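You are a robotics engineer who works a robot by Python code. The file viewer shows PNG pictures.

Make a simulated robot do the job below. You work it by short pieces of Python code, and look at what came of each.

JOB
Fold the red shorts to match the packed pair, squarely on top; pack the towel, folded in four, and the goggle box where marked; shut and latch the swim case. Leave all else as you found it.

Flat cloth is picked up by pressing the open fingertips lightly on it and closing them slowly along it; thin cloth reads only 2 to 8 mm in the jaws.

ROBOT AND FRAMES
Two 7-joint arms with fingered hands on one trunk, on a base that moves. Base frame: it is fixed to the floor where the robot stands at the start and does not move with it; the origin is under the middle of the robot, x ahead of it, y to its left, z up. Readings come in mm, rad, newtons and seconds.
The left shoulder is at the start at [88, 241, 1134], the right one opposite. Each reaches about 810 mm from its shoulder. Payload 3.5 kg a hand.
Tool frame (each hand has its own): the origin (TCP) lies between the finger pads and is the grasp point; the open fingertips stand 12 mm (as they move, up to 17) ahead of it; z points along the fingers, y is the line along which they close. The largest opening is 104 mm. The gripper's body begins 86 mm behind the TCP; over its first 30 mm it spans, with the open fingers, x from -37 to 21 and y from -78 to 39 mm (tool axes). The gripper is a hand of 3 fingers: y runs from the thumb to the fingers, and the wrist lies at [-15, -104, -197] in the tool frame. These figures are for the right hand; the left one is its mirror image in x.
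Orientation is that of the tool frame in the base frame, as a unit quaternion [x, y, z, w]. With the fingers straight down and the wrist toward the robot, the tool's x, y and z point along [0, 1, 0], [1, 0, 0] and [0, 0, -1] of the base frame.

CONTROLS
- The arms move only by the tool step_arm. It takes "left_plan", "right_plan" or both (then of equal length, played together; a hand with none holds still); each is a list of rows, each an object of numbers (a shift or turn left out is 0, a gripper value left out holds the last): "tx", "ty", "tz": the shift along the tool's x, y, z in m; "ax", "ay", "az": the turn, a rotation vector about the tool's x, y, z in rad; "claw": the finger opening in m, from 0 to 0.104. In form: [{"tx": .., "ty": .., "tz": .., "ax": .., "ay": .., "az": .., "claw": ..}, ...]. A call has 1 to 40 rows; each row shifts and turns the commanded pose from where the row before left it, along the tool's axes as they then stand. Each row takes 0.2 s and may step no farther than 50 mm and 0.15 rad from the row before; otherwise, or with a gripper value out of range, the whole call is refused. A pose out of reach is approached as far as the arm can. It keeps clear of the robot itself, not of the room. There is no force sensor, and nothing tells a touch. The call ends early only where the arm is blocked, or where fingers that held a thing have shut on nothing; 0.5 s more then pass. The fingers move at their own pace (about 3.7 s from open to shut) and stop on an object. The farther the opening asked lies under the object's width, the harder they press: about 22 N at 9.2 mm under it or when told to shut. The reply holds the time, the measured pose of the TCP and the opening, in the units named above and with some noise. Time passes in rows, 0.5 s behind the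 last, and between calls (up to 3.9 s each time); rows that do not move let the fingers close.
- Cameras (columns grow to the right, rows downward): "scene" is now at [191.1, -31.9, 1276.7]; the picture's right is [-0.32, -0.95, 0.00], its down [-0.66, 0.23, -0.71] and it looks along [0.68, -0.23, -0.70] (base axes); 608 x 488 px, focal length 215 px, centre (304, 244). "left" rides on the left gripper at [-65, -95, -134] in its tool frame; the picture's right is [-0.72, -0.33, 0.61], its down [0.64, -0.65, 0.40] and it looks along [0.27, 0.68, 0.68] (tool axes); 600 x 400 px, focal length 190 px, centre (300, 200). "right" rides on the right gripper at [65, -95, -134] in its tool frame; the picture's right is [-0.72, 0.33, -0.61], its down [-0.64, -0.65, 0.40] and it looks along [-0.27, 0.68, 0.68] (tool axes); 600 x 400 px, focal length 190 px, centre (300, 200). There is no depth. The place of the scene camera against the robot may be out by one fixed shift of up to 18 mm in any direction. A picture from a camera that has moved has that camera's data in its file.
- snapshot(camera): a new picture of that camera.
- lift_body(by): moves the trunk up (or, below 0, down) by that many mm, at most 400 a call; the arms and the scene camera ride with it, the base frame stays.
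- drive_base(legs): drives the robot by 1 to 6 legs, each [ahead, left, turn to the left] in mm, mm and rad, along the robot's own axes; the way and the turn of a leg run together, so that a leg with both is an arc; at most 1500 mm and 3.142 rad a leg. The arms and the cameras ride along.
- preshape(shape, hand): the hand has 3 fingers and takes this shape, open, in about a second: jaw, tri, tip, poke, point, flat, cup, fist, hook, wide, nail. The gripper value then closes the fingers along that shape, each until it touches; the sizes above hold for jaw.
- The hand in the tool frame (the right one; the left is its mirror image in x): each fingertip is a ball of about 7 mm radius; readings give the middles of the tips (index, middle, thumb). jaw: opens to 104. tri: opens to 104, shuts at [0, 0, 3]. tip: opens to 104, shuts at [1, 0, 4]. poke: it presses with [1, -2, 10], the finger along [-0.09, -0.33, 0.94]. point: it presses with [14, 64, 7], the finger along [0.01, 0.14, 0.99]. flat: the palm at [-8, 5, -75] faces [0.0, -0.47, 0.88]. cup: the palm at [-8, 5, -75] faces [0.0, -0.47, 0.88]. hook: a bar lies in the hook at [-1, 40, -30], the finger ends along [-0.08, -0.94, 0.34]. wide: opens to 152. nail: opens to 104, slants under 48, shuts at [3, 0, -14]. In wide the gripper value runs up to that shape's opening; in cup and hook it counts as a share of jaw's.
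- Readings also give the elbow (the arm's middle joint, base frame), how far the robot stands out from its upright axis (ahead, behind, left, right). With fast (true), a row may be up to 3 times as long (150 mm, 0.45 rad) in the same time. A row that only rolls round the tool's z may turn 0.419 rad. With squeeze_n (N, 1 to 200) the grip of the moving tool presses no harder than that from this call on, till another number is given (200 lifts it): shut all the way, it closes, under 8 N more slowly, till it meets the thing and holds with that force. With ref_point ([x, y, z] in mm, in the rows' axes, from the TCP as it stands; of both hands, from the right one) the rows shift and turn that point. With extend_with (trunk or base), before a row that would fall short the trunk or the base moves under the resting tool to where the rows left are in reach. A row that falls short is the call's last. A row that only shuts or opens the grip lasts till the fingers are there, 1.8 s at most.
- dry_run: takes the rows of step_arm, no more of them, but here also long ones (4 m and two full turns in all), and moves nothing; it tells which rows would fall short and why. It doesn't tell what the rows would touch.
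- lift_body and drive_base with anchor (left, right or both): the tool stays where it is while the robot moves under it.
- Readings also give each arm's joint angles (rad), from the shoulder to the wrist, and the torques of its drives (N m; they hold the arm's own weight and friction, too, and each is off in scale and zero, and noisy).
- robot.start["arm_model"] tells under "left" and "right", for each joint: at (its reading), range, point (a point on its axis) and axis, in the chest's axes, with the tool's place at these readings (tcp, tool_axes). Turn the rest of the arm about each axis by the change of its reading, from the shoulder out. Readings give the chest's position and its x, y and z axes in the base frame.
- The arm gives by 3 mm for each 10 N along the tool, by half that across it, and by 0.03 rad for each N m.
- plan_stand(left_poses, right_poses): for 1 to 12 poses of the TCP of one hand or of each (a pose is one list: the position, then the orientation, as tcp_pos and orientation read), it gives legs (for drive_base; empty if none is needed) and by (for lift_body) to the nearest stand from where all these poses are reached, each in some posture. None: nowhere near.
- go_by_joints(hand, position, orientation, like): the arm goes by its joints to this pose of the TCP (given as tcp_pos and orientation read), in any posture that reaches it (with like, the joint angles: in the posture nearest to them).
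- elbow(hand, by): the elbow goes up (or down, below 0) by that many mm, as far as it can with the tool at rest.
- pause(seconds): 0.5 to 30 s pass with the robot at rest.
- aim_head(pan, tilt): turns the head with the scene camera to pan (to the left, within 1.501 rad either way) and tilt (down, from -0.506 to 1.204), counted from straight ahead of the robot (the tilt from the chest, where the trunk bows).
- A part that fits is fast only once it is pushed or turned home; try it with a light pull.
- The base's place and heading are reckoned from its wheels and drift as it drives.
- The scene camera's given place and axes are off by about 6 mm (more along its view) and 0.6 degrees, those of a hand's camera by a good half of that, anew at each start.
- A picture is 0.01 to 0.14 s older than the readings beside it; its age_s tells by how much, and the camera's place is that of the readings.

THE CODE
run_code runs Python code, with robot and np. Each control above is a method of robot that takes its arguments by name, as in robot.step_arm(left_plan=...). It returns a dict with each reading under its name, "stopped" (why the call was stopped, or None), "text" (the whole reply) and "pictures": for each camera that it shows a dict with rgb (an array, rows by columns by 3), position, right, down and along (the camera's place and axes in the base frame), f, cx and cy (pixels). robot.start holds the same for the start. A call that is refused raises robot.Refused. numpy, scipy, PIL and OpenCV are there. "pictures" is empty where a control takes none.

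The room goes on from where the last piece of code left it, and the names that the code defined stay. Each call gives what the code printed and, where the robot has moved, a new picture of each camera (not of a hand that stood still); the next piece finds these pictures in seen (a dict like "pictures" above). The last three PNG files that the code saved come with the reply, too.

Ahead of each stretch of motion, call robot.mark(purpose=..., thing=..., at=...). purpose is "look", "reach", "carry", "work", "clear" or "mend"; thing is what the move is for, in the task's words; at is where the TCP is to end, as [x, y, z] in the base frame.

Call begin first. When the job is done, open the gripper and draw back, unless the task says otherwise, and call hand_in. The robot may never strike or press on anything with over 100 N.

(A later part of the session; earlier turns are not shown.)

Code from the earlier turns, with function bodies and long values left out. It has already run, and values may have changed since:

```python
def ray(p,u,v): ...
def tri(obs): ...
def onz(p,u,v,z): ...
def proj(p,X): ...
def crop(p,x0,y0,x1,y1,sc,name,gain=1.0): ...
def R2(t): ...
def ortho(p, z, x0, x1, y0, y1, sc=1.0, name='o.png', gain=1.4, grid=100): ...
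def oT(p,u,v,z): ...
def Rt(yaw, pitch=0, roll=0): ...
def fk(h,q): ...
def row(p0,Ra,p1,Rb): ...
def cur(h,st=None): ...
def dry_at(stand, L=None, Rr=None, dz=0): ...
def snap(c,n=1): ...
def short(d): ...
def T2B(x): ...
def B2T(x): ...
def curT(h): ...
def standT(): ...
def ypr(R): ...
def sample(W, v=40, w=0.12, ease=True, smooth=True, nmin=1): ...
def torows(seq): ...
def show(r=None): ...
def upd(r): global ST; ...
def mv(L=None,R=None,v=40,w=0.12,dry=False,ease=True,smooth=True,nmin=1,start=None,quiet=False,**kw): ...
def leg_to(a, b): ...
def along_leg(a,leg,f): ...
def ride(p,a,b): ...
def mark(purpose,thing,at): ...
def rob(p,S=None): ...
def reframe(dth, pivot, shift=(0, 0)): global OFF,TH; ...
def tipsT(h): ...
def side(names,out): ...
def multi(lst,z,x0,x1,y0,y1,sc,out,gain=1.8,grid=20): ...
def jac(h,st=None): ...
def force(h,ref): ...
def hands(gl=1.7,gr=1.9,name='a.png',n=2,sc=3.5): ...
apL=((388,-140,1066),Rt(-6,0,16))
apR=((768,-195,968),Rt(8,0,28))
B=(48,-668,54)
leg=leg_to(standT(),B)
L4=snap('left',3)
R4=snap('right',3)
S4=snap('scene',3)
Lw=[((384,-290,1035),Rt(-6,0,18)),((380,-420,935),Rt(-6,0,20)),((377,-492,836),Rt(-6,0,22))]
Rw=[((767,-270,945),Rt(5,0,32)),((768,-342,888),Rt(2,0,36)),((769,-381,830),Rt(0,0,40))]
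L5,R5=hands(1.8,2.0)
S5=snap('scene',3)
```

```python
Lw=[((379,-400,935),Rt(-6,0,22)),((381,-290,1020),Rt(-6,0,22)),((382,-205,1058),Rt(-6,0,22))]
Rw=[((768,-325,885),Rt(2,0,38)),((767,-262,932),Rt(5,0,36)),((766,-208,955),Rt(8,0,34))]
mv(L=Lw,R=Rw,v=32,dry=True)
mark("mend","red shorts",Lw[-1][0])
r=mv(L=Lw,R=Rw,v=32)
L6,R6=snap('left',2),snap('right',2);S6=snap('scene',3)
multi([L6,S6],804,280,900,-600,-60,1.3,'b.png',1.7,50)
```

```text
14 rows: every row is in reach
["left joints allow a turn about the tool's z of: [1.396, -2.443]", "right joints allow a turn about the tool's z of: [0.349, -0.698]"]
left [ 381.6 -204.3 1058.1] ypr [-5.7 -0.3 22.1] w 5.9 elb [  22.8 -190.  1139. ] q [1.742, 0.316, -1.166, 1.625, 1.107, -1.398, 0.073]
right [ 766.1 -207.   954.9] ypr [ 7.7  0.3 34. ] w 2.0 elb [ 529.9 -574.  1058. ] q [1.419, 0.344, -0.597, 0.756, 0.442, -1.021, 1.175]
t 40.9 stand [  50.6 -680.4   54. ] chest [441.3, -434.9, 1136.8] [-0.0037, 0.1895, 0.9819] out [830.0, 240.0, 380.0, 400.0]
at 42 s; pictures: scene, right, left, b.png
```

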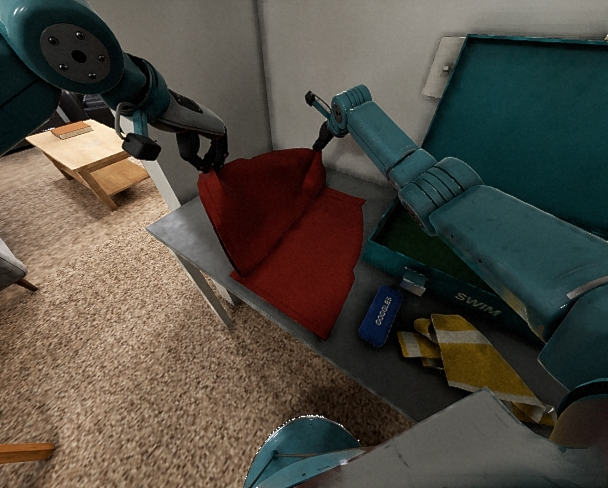

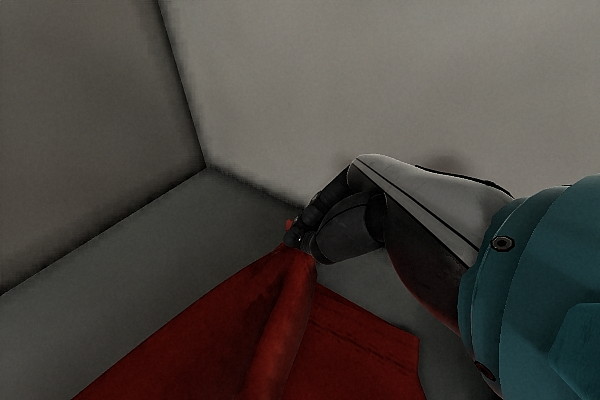

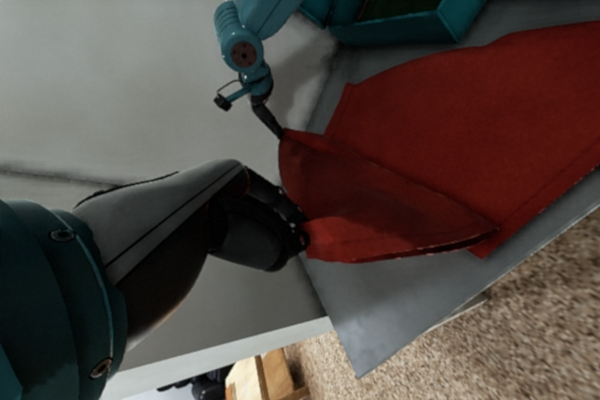

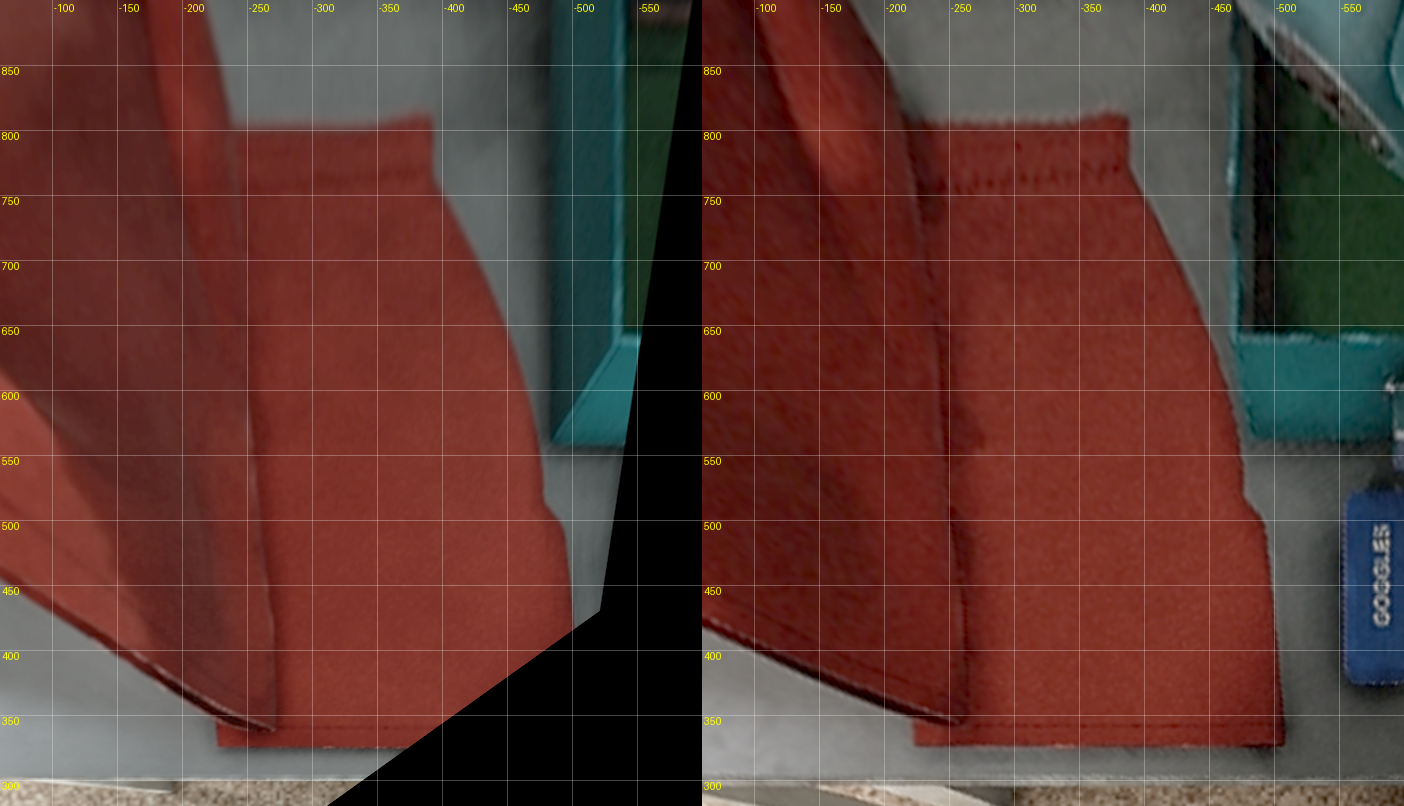

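```python
Lw=[((378,-188,1094),Rt(-6,0,22))]
Rw=[((764,-186,986),Rt(8,0,35))]
mv(L=Lw,R=Rw,v=18,dry=True)
mark("mend","red shorts",Lw[-1][0])
r=mv(L=Lw,R=Rw,v=18)
L6,R6=snap('left',2),snap('right',2);S6=snap('scene',3)
multi([L6,S6],804,280,900,-600,-60,1.3,'b.png',1.7,50)
crop(S6,170,110,390,350,4,'a.png',1.8)
```

```text
4 rows: every row is in reach
["left joints allow a turn about the tool's z of: [1.222, -2.443]", "right joints allow a turn about the tool's z of: [0.175, -0.698]"]
left [ 378.3 -188.6 1093.7] ypr [-6.2 -0.  21.7] w 5.9 elb [  22.2 -190.8 1157. ] q [1.798, 0.314, -1.115, 1.541, 1.176, -1.426, -0.012]
right [ 763.3 -186.1  985.1] ypr [ 8.2 -0.1 34.7] w 2.0 elb [ 517.9 -550.  1093. ] q [1.546, 0.262, -0.592, 0.564, 0.452, -0.986, 1.119]
t 43.3 stand [  50.6 -680.4   54. ] chest [441.4, -434.8, 1136.8] [-0.0037, 0.1896, 0.9819] out [840.0, 240.0, 380.0, 370.0]
at 44 s; pictures: scene, right, left, b.png, a.png
```

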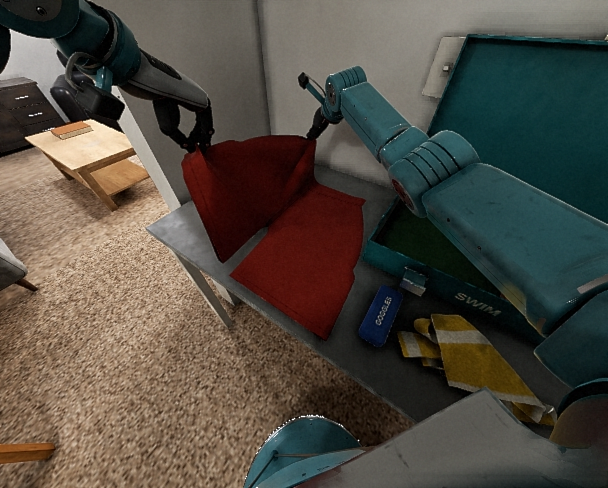

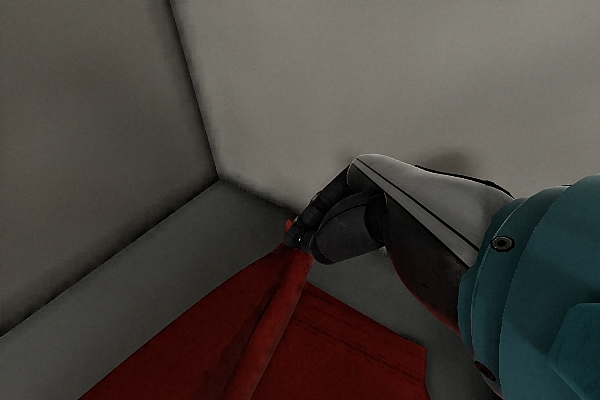

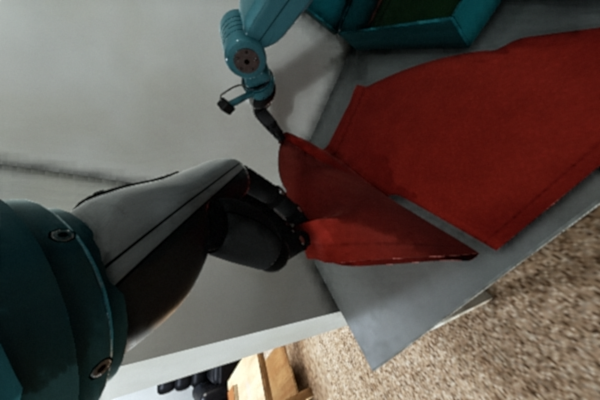

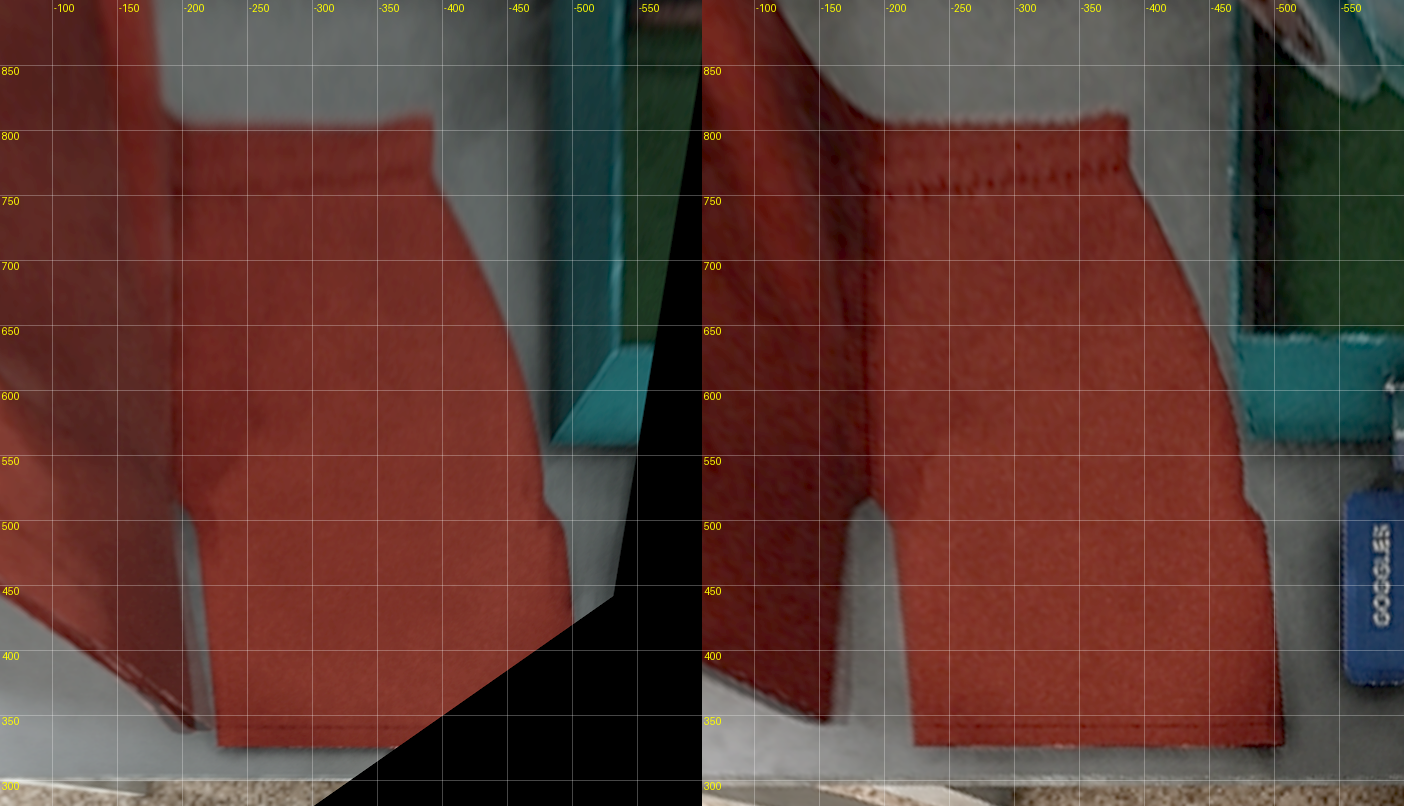

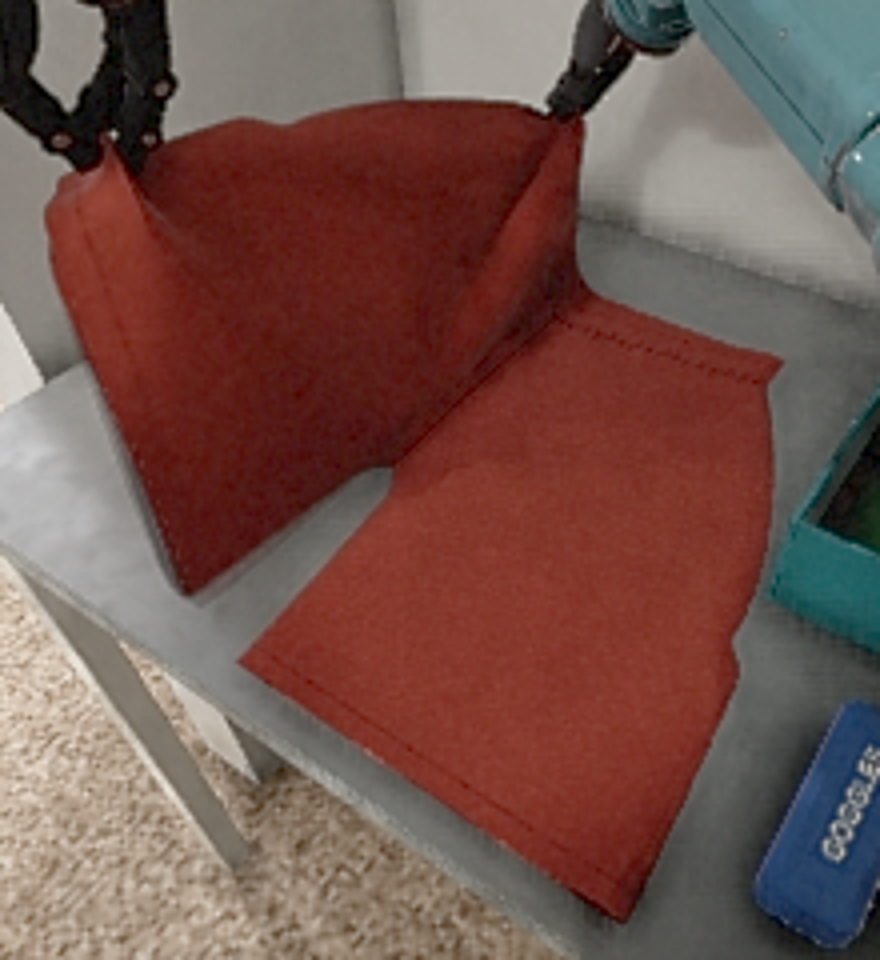

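```python
Lw=[((376,-285,1025),Rt(-6,0,22)),((373,-372,945),Rt(-6,0,23)),((370,-430,878),Rt(-6,0,24))]
Rw=[((764,-245,942),Rt(5,0,38)),((765,-296,898),Rt(2,0,42)),((765,-330,864),Rt(0,0,46))]
mv(L=Lw,R=Rw,v=28,dry=True)
mark("work","red shorts",Lw[-1][0])
r=mv(L=Lw,R=Rw,v=28)
L5,R5=hands(1.8,2.0);S5=snap('scene',3)
multi([L5,S5],808,280,900,-600,-60,1.3,'b.png',1.7,50)
```

```text
14 rows: every row is in reach
["left joints allow a turn about the tool's z of: [2.094, -0.698]", "right joints allow a turn about the tool's z of: [1.571, -1.745]"]
left [ 371.  -430.   877.2] ypr [-5.9  0.2 24. ] w 5.9 elb [  98.7 -257.1 1039. ] q [1.442, -0.012, -1.592, 2.004, 0.524, -1.573, 0.766]
right [ 765.  -330.4  863.8] ypr [ 0.1 -0.1 46. ] w 2.0 elb [ 537.  -730.8  952.1] q [0.798, 0.693, -0.433, 1.431, 0.372, -0.894, 1.583]
t 49.4 stand [  50.6 -680.4   54. ] chest [441.4, -435.1, 1137.6] [-0.0036, 0.1888, 0.982] out [720.0, 240.0, 290.0, 500.0]
at 49 s; pictures: scene, right, left, a.png, b.png
```

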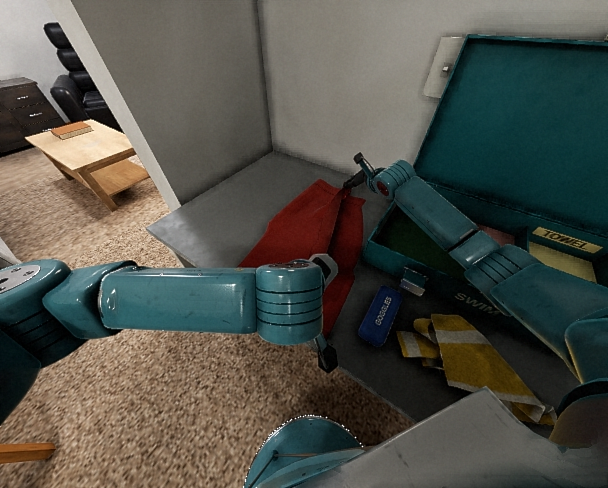

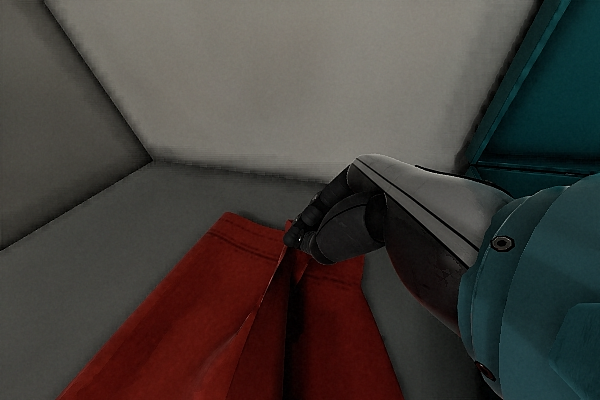

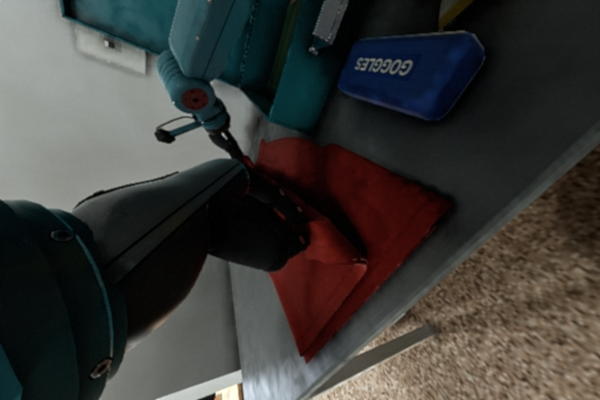

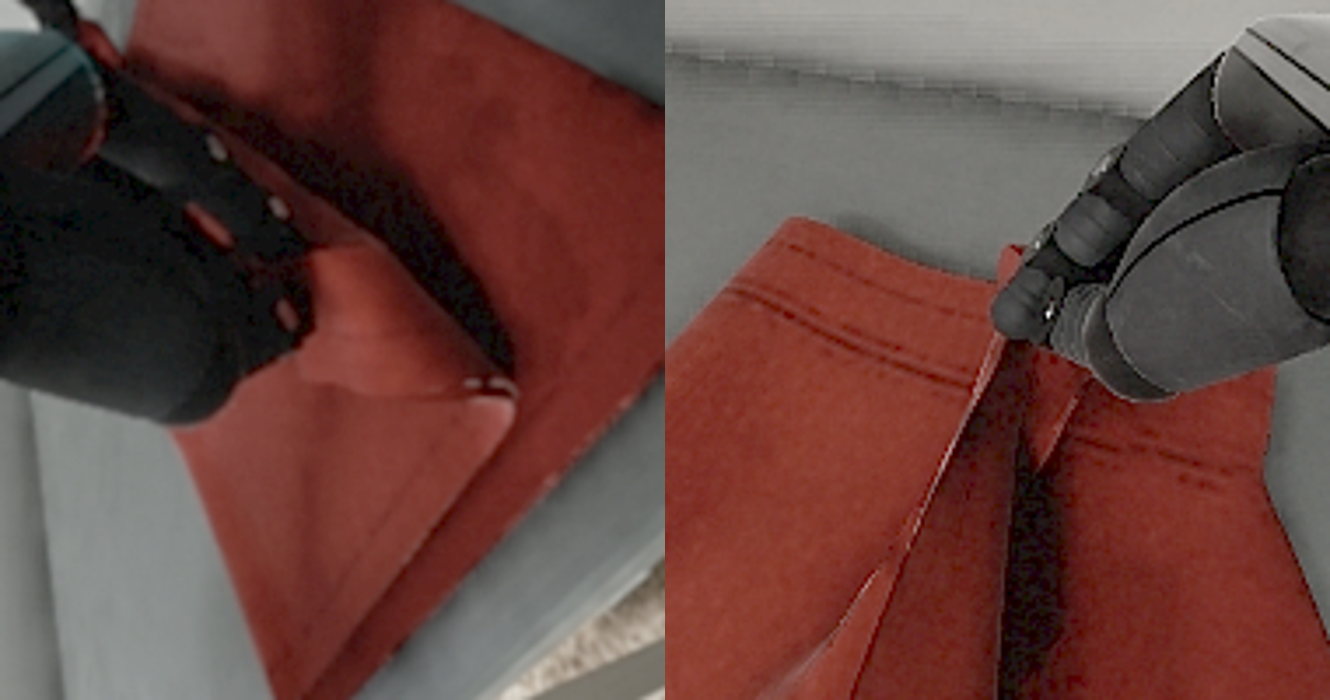

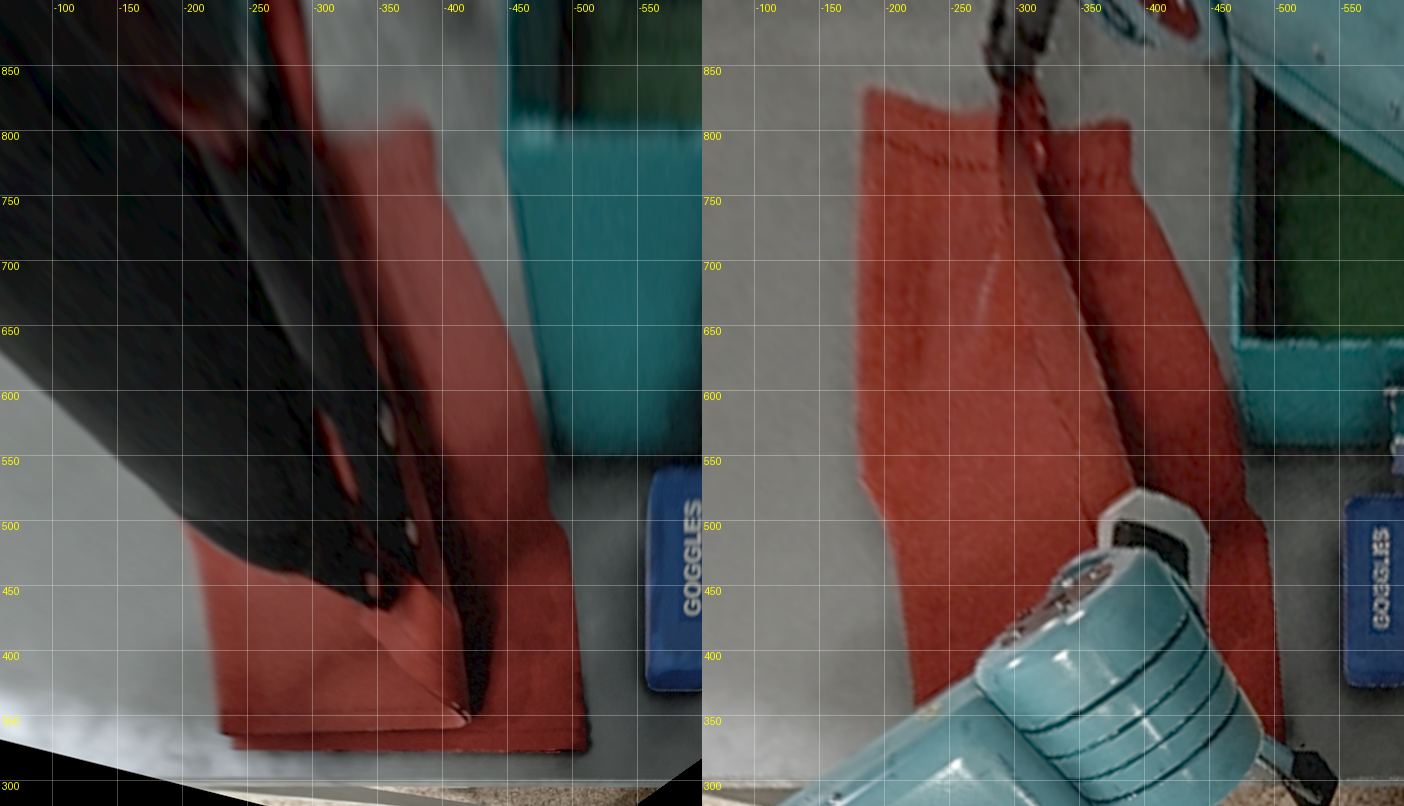

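```python
Lw=[((366,-449,868),Rt(-6,0,27))]
Rw=[((765,-346,858),Rt(0,0,50))]
mv(L=Lw,R=Rw,v=14,dry=True)
mark("work","red shorts",Lw[-1][0])
r=mv(L=Lw,R=Rw,v=14)
mark("clear","red shorts",(366,-460,890))
rows=[{'claw':0.03}]
r=upd(robot.step_arm(left_plan=rows,right_plan=rows));show()
L5,R5=hands(1.8,2.0);S5=snap('scene',3)
multi([L5,S5],808,280,900,-600,-60,1.3,'b.png',1.7,50)
```

```text
4 rows: every row is in reach
["left joints allow a turn about the tool's z of: [1.92, -0.175]", "right joints allow a turn about the tool's z of: [1.745, -1.745]"]
left [ 366.6 -449.3  868.2] ypr [-6.1  0.1 26.8] w 5.9 elb [ 109.3 -276.4 1022. ] q [1.379, -0.077, -1.62, 2.004, 0.435, -1.658, 0.761]
right [ 764.4 -345.7  858.2] ypr [ 0.2  0.  49.9] w 2.0 elb [ 531.6 -753.   944. ] q [0.7, 0.728, -0.382, 1.477, 0.375, -0.799, 1.621]
t 50.7 stand [  50.6 -680.4   54. ] chest [441.4, -435.2, 1137.7] [-0.0037, 0.1886, 0.982] out [710.0, 240.0, 300.0, 500.0]
["left joints allow a turn about the tool's z of: [1.92, -0.175]", "right joints allow a turn about the tool's z of: [1.745, -1.745]"]
left [ 366.  -448.5  868.1] ypr [-6.1 -0.3 27.2] w 30.8 elb [ 109.3 -276.4 1022. ] q [1.382, -0.079, -1.62, 2.002, 0.436, -1.663, 0.757]
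right [ 765.9 -346.1  858.2] ypr [ 0.1  0.1 49.9] w 31.0 elb [ 531.6 -753.   945. ] q [0.703, 0.728, -0.382, 1.471, 0.375, -0.796, 1.618]
t 51.9 stand [  50.6 -680.4   54. ] chest [441.4, -435.2, 1137.7] [-0.0037, 0.1886, 0.982] out [720.0, 240.0, 300.0, 510.0]
at 53 s; pictures: scene, right, left, a.png, b.png
```

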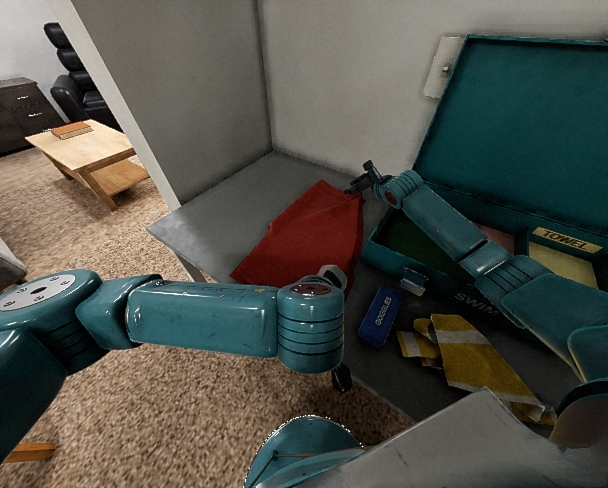

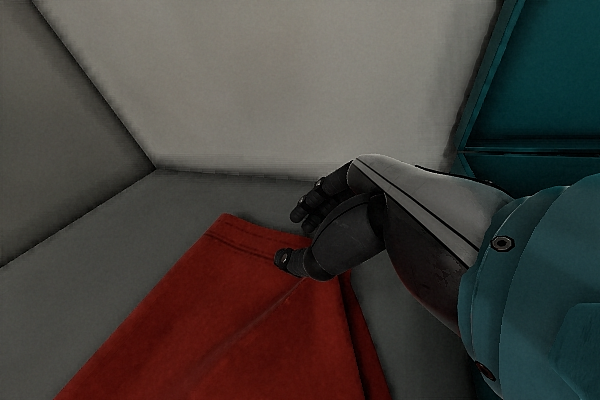

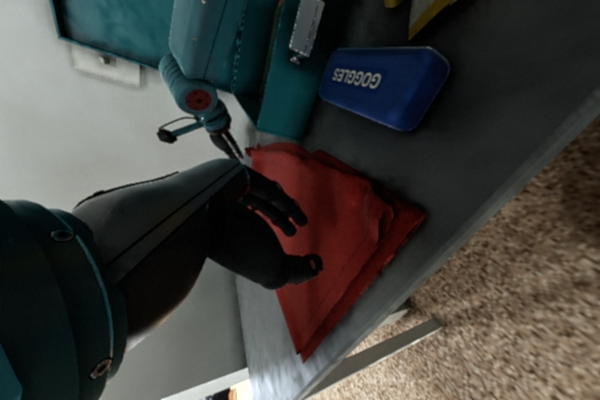

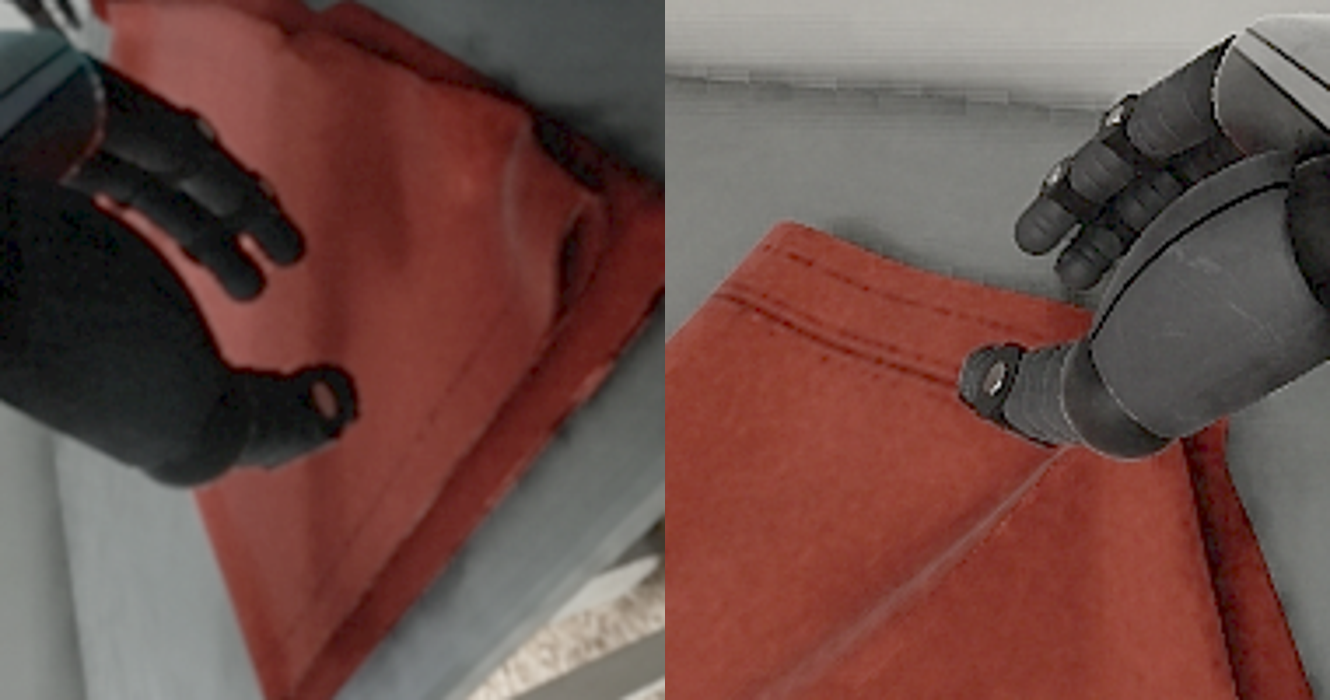

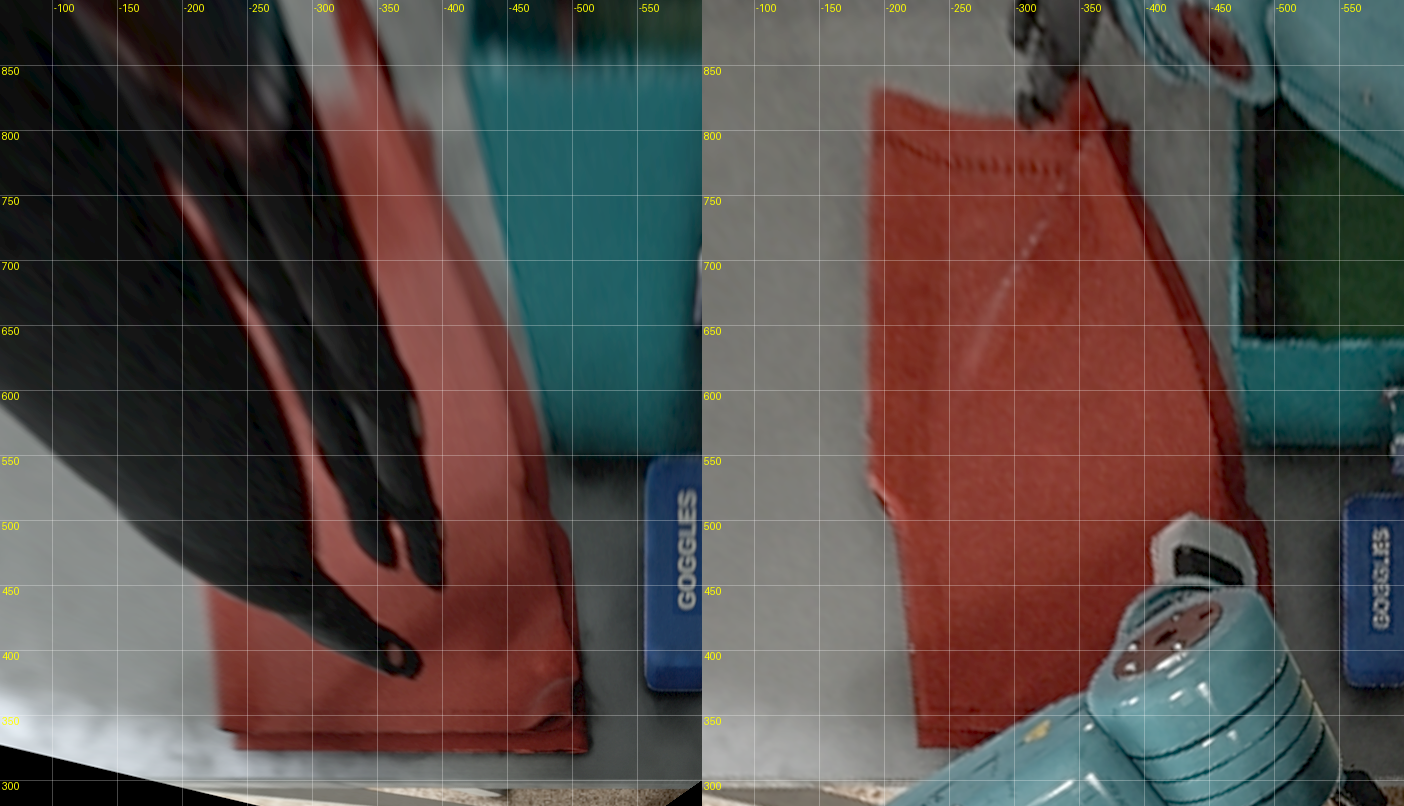

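```python
for C in[(45,-430,-8),(60,-440,-6),(50,-450,-4)]:
    print(C,short(dry_at(C,L=[((510,-240,900),Rt(-5)),((530,-230,815),Rt(-5)),((530,-230,1150),Rt(-5,25)),((830,-533,1130),Rt(-5,40)),((830,-533,1065),Rt(-5,40)),((650,-533,875),Rt(-5,35))],
     Rr=[((530,-452,900),Rt(5)),((530,-452,815),Rt(5)),((530,-452,1150),Rt(5,25)),((830,-755,1130),Rt(5,40)),((830,-755,1065),Rt(5,40)),((650,-755,875),Rt(5,35))])))
Lw=[((400,-380,915),Rt(-6,0,15),80),((490,-255,925),Rt(-5),84)]
Rw=[((720,-375,915),Rt(2,0,35),80),((540,-452,925),Rt(5),84)]
mv(L=Lw,R=Rw,dry=True)
# thumb outline in the tool frame, from the hand camera (closed hand)
Rk=R4;pR=None
print(R2(0))
```

```text
(45, -430, -8) left hand would fall short: row 3 (row 3: joint 4 at its end (1 is at the shoulder); short by 204.0 mm and 0.262 rad; another posture of the arm reaches the last pose; with extend_with the robot looks for a place from which the rows are in reach)
(60, -440, -6) left hand would fall short: row 1, 3, 4 (row 1: joint 4 at its end (1 is at the shoulder); short by 112.0 mm and 0.349 rad; another posture of the arm reaches the last pose; with extend_with the robot looks for a place from which the rows are in reach)
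(50, -450, -4) every row is in reach
10 rows: every row is in reach
[[ 1. -0.  0.]
 [ 0.  1.  0.]
 [ 0.  0.  1.]]
at 53 s; pictures: scene
```

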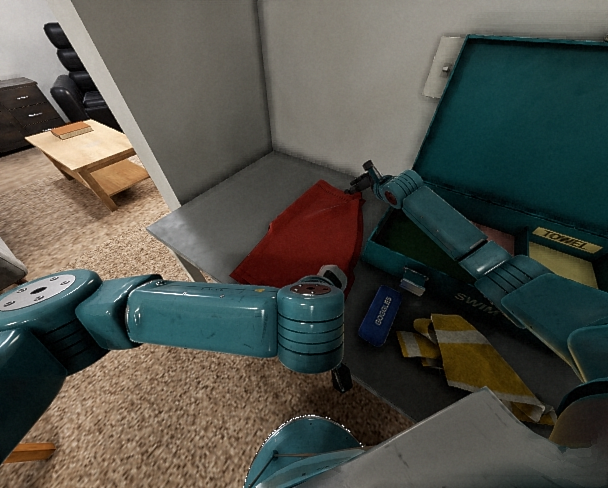

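```python
mark("reach","red shorts",(530,-230,815))
Lw=[((405,-385,912),Rt(-6,0,15),84),((500,-252,925),Rt(-4),84)]
Rw=[((725,-365,915),Rt(2,0,35),84),((540,-452,925),Rt(5),84)]
mv(L=Lw,R=Rw,dry=True)
r=mv(L=Lw,R=Rw)
C=(42,-450,-3);leg=leg_to(standT(),C);print(leg)
for f in(.25,.5,.75,1):
    b=along_leg(standT(),leg,f);print(b,short(dry_at(b,L=[Lw[-1][:2]],Rr=[Rw[-1][:2]]))[:150])
L7,R7,S7=snap('left',3),snap('right',3),snap('scene',3)
multi([L7,S7],808,280,900,-600,-60,1.3,'b.png',1.7,50)
```

```text
10 rows: every row is in reach
["left joints allow a turn about the tool's z of: [0.349, -1.396]", "right joints allow a turn about the tool's z of: [1.047, -4.712]"]
left [ 499.4 -252.1  924.9] ypr [-4.2  0.3  0. ] w 83.8 elb [ 119.1 -260.  1087. ] q [1.571, -0.079, -1.222, 0.916, 1.255, -1.086, -0.098]
right [ 539.7 -451.2  925. ] ypr [4.7 0.  0.3] w 85.4 elb [ 592.9 -706.5 1095. ] q [1.555, 0.88, -1.377, 2.22, 0.909, -2.012, 2.025]
t 55.1 stand [  50.6 -680.4   54. ] chest [441.4, -435.0, 1137.5] [-0.0037, 0.189, 0.982] out [670.0, 240.0, 300.0, 520.0]
[95.39905981827653, 220.65962937903873, -0.9953598775598299]
[  26.7 -625.5   39.8] every row is in reach
[  17.  -566.3   25.5] every row is in reach
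[  22.2 -506.6   11.3] every row is in reach
[  42. -450.   -3.] every row is in reach
at 55 s; pictures: scene, right, left, b.png
```

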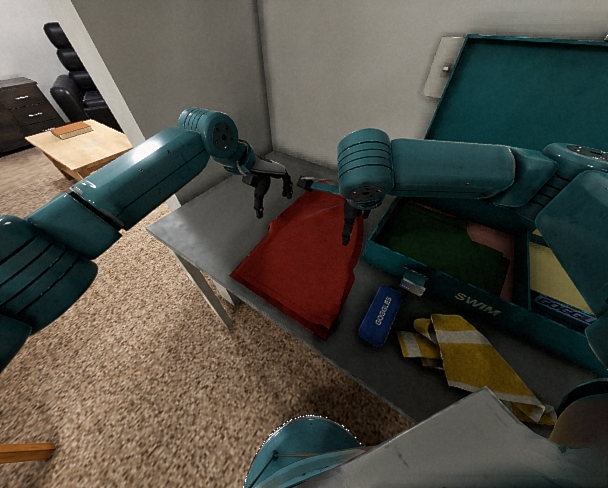

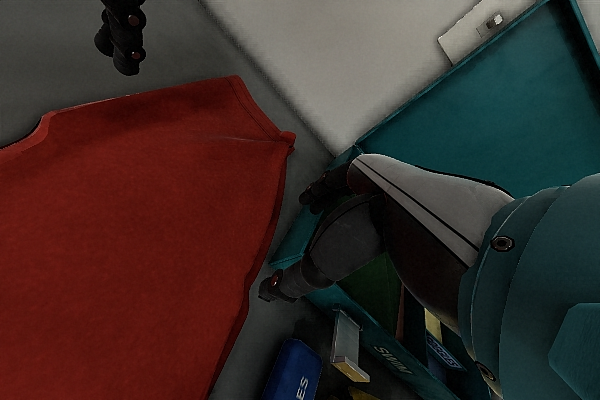

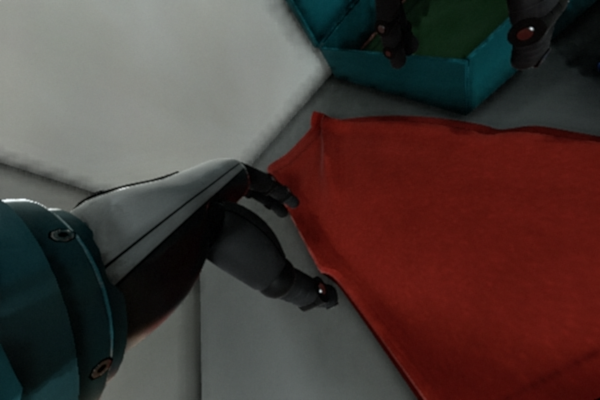

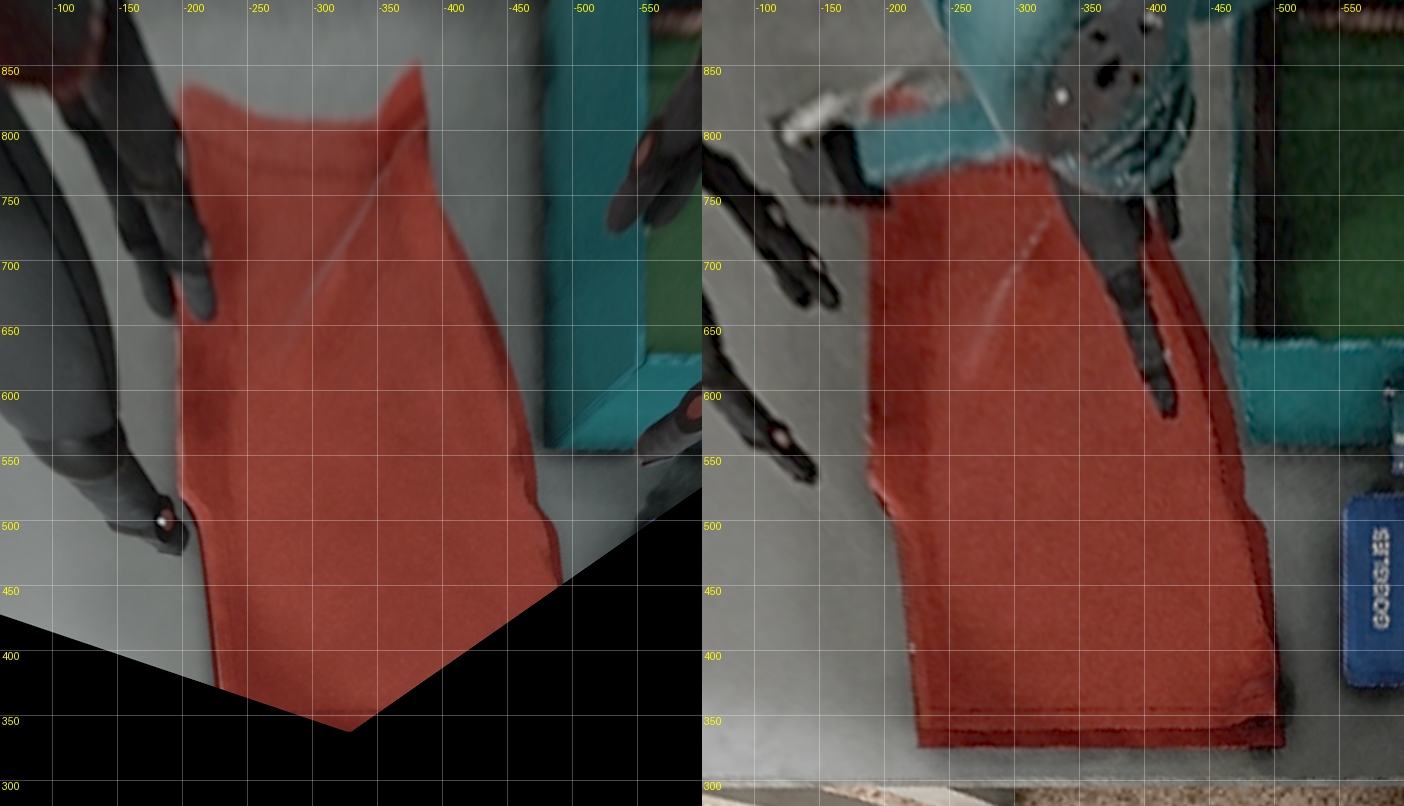

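```python
ortho(S7,812,480,950,-1050,-420,2,'a.png',2.2,50)
crop(S7,350,180,608,400,5,'b.png',2.2)
mark("reach","red shorts",(500,-252,925))
r=upd(robot.drive_base(legs=[leg],anchor="both"));show()
L8,R8,S8=snap('left',3),snap('right',3),snap('scene',3)
ortho(S8,808,280,950,-1050,-100,1.4,'c.png',2.0,50)
```

```text
left [ 498.9 -256.1  924.6] ypr [-4.2  0.1 -0.2] w 83.8 elb [ 306.2   28.5 1077. ] q [1.335, 1.093, -1.148, 2.429, 0.862, -1.527, 1.23]
right [ 537.8 -456.   925.1] ypr [ 4.3 -0.   0.1] w 85.4 elb [ 408.6 -756.8 1098. ] q [1.634, 0.232, -1.478, 1.876, 0.827, -1.607, 1.459]
t 63.8 stand [  36.9 -451.8   -3.1] chest [353.7, -289.2, 1137.1] [0.1572, 0.1053, 0.9819] out [570.0, 240.0, 560.0, 340.0]
at 64 s; pictures: scene, right, left, a.png, b.png, c.png
```

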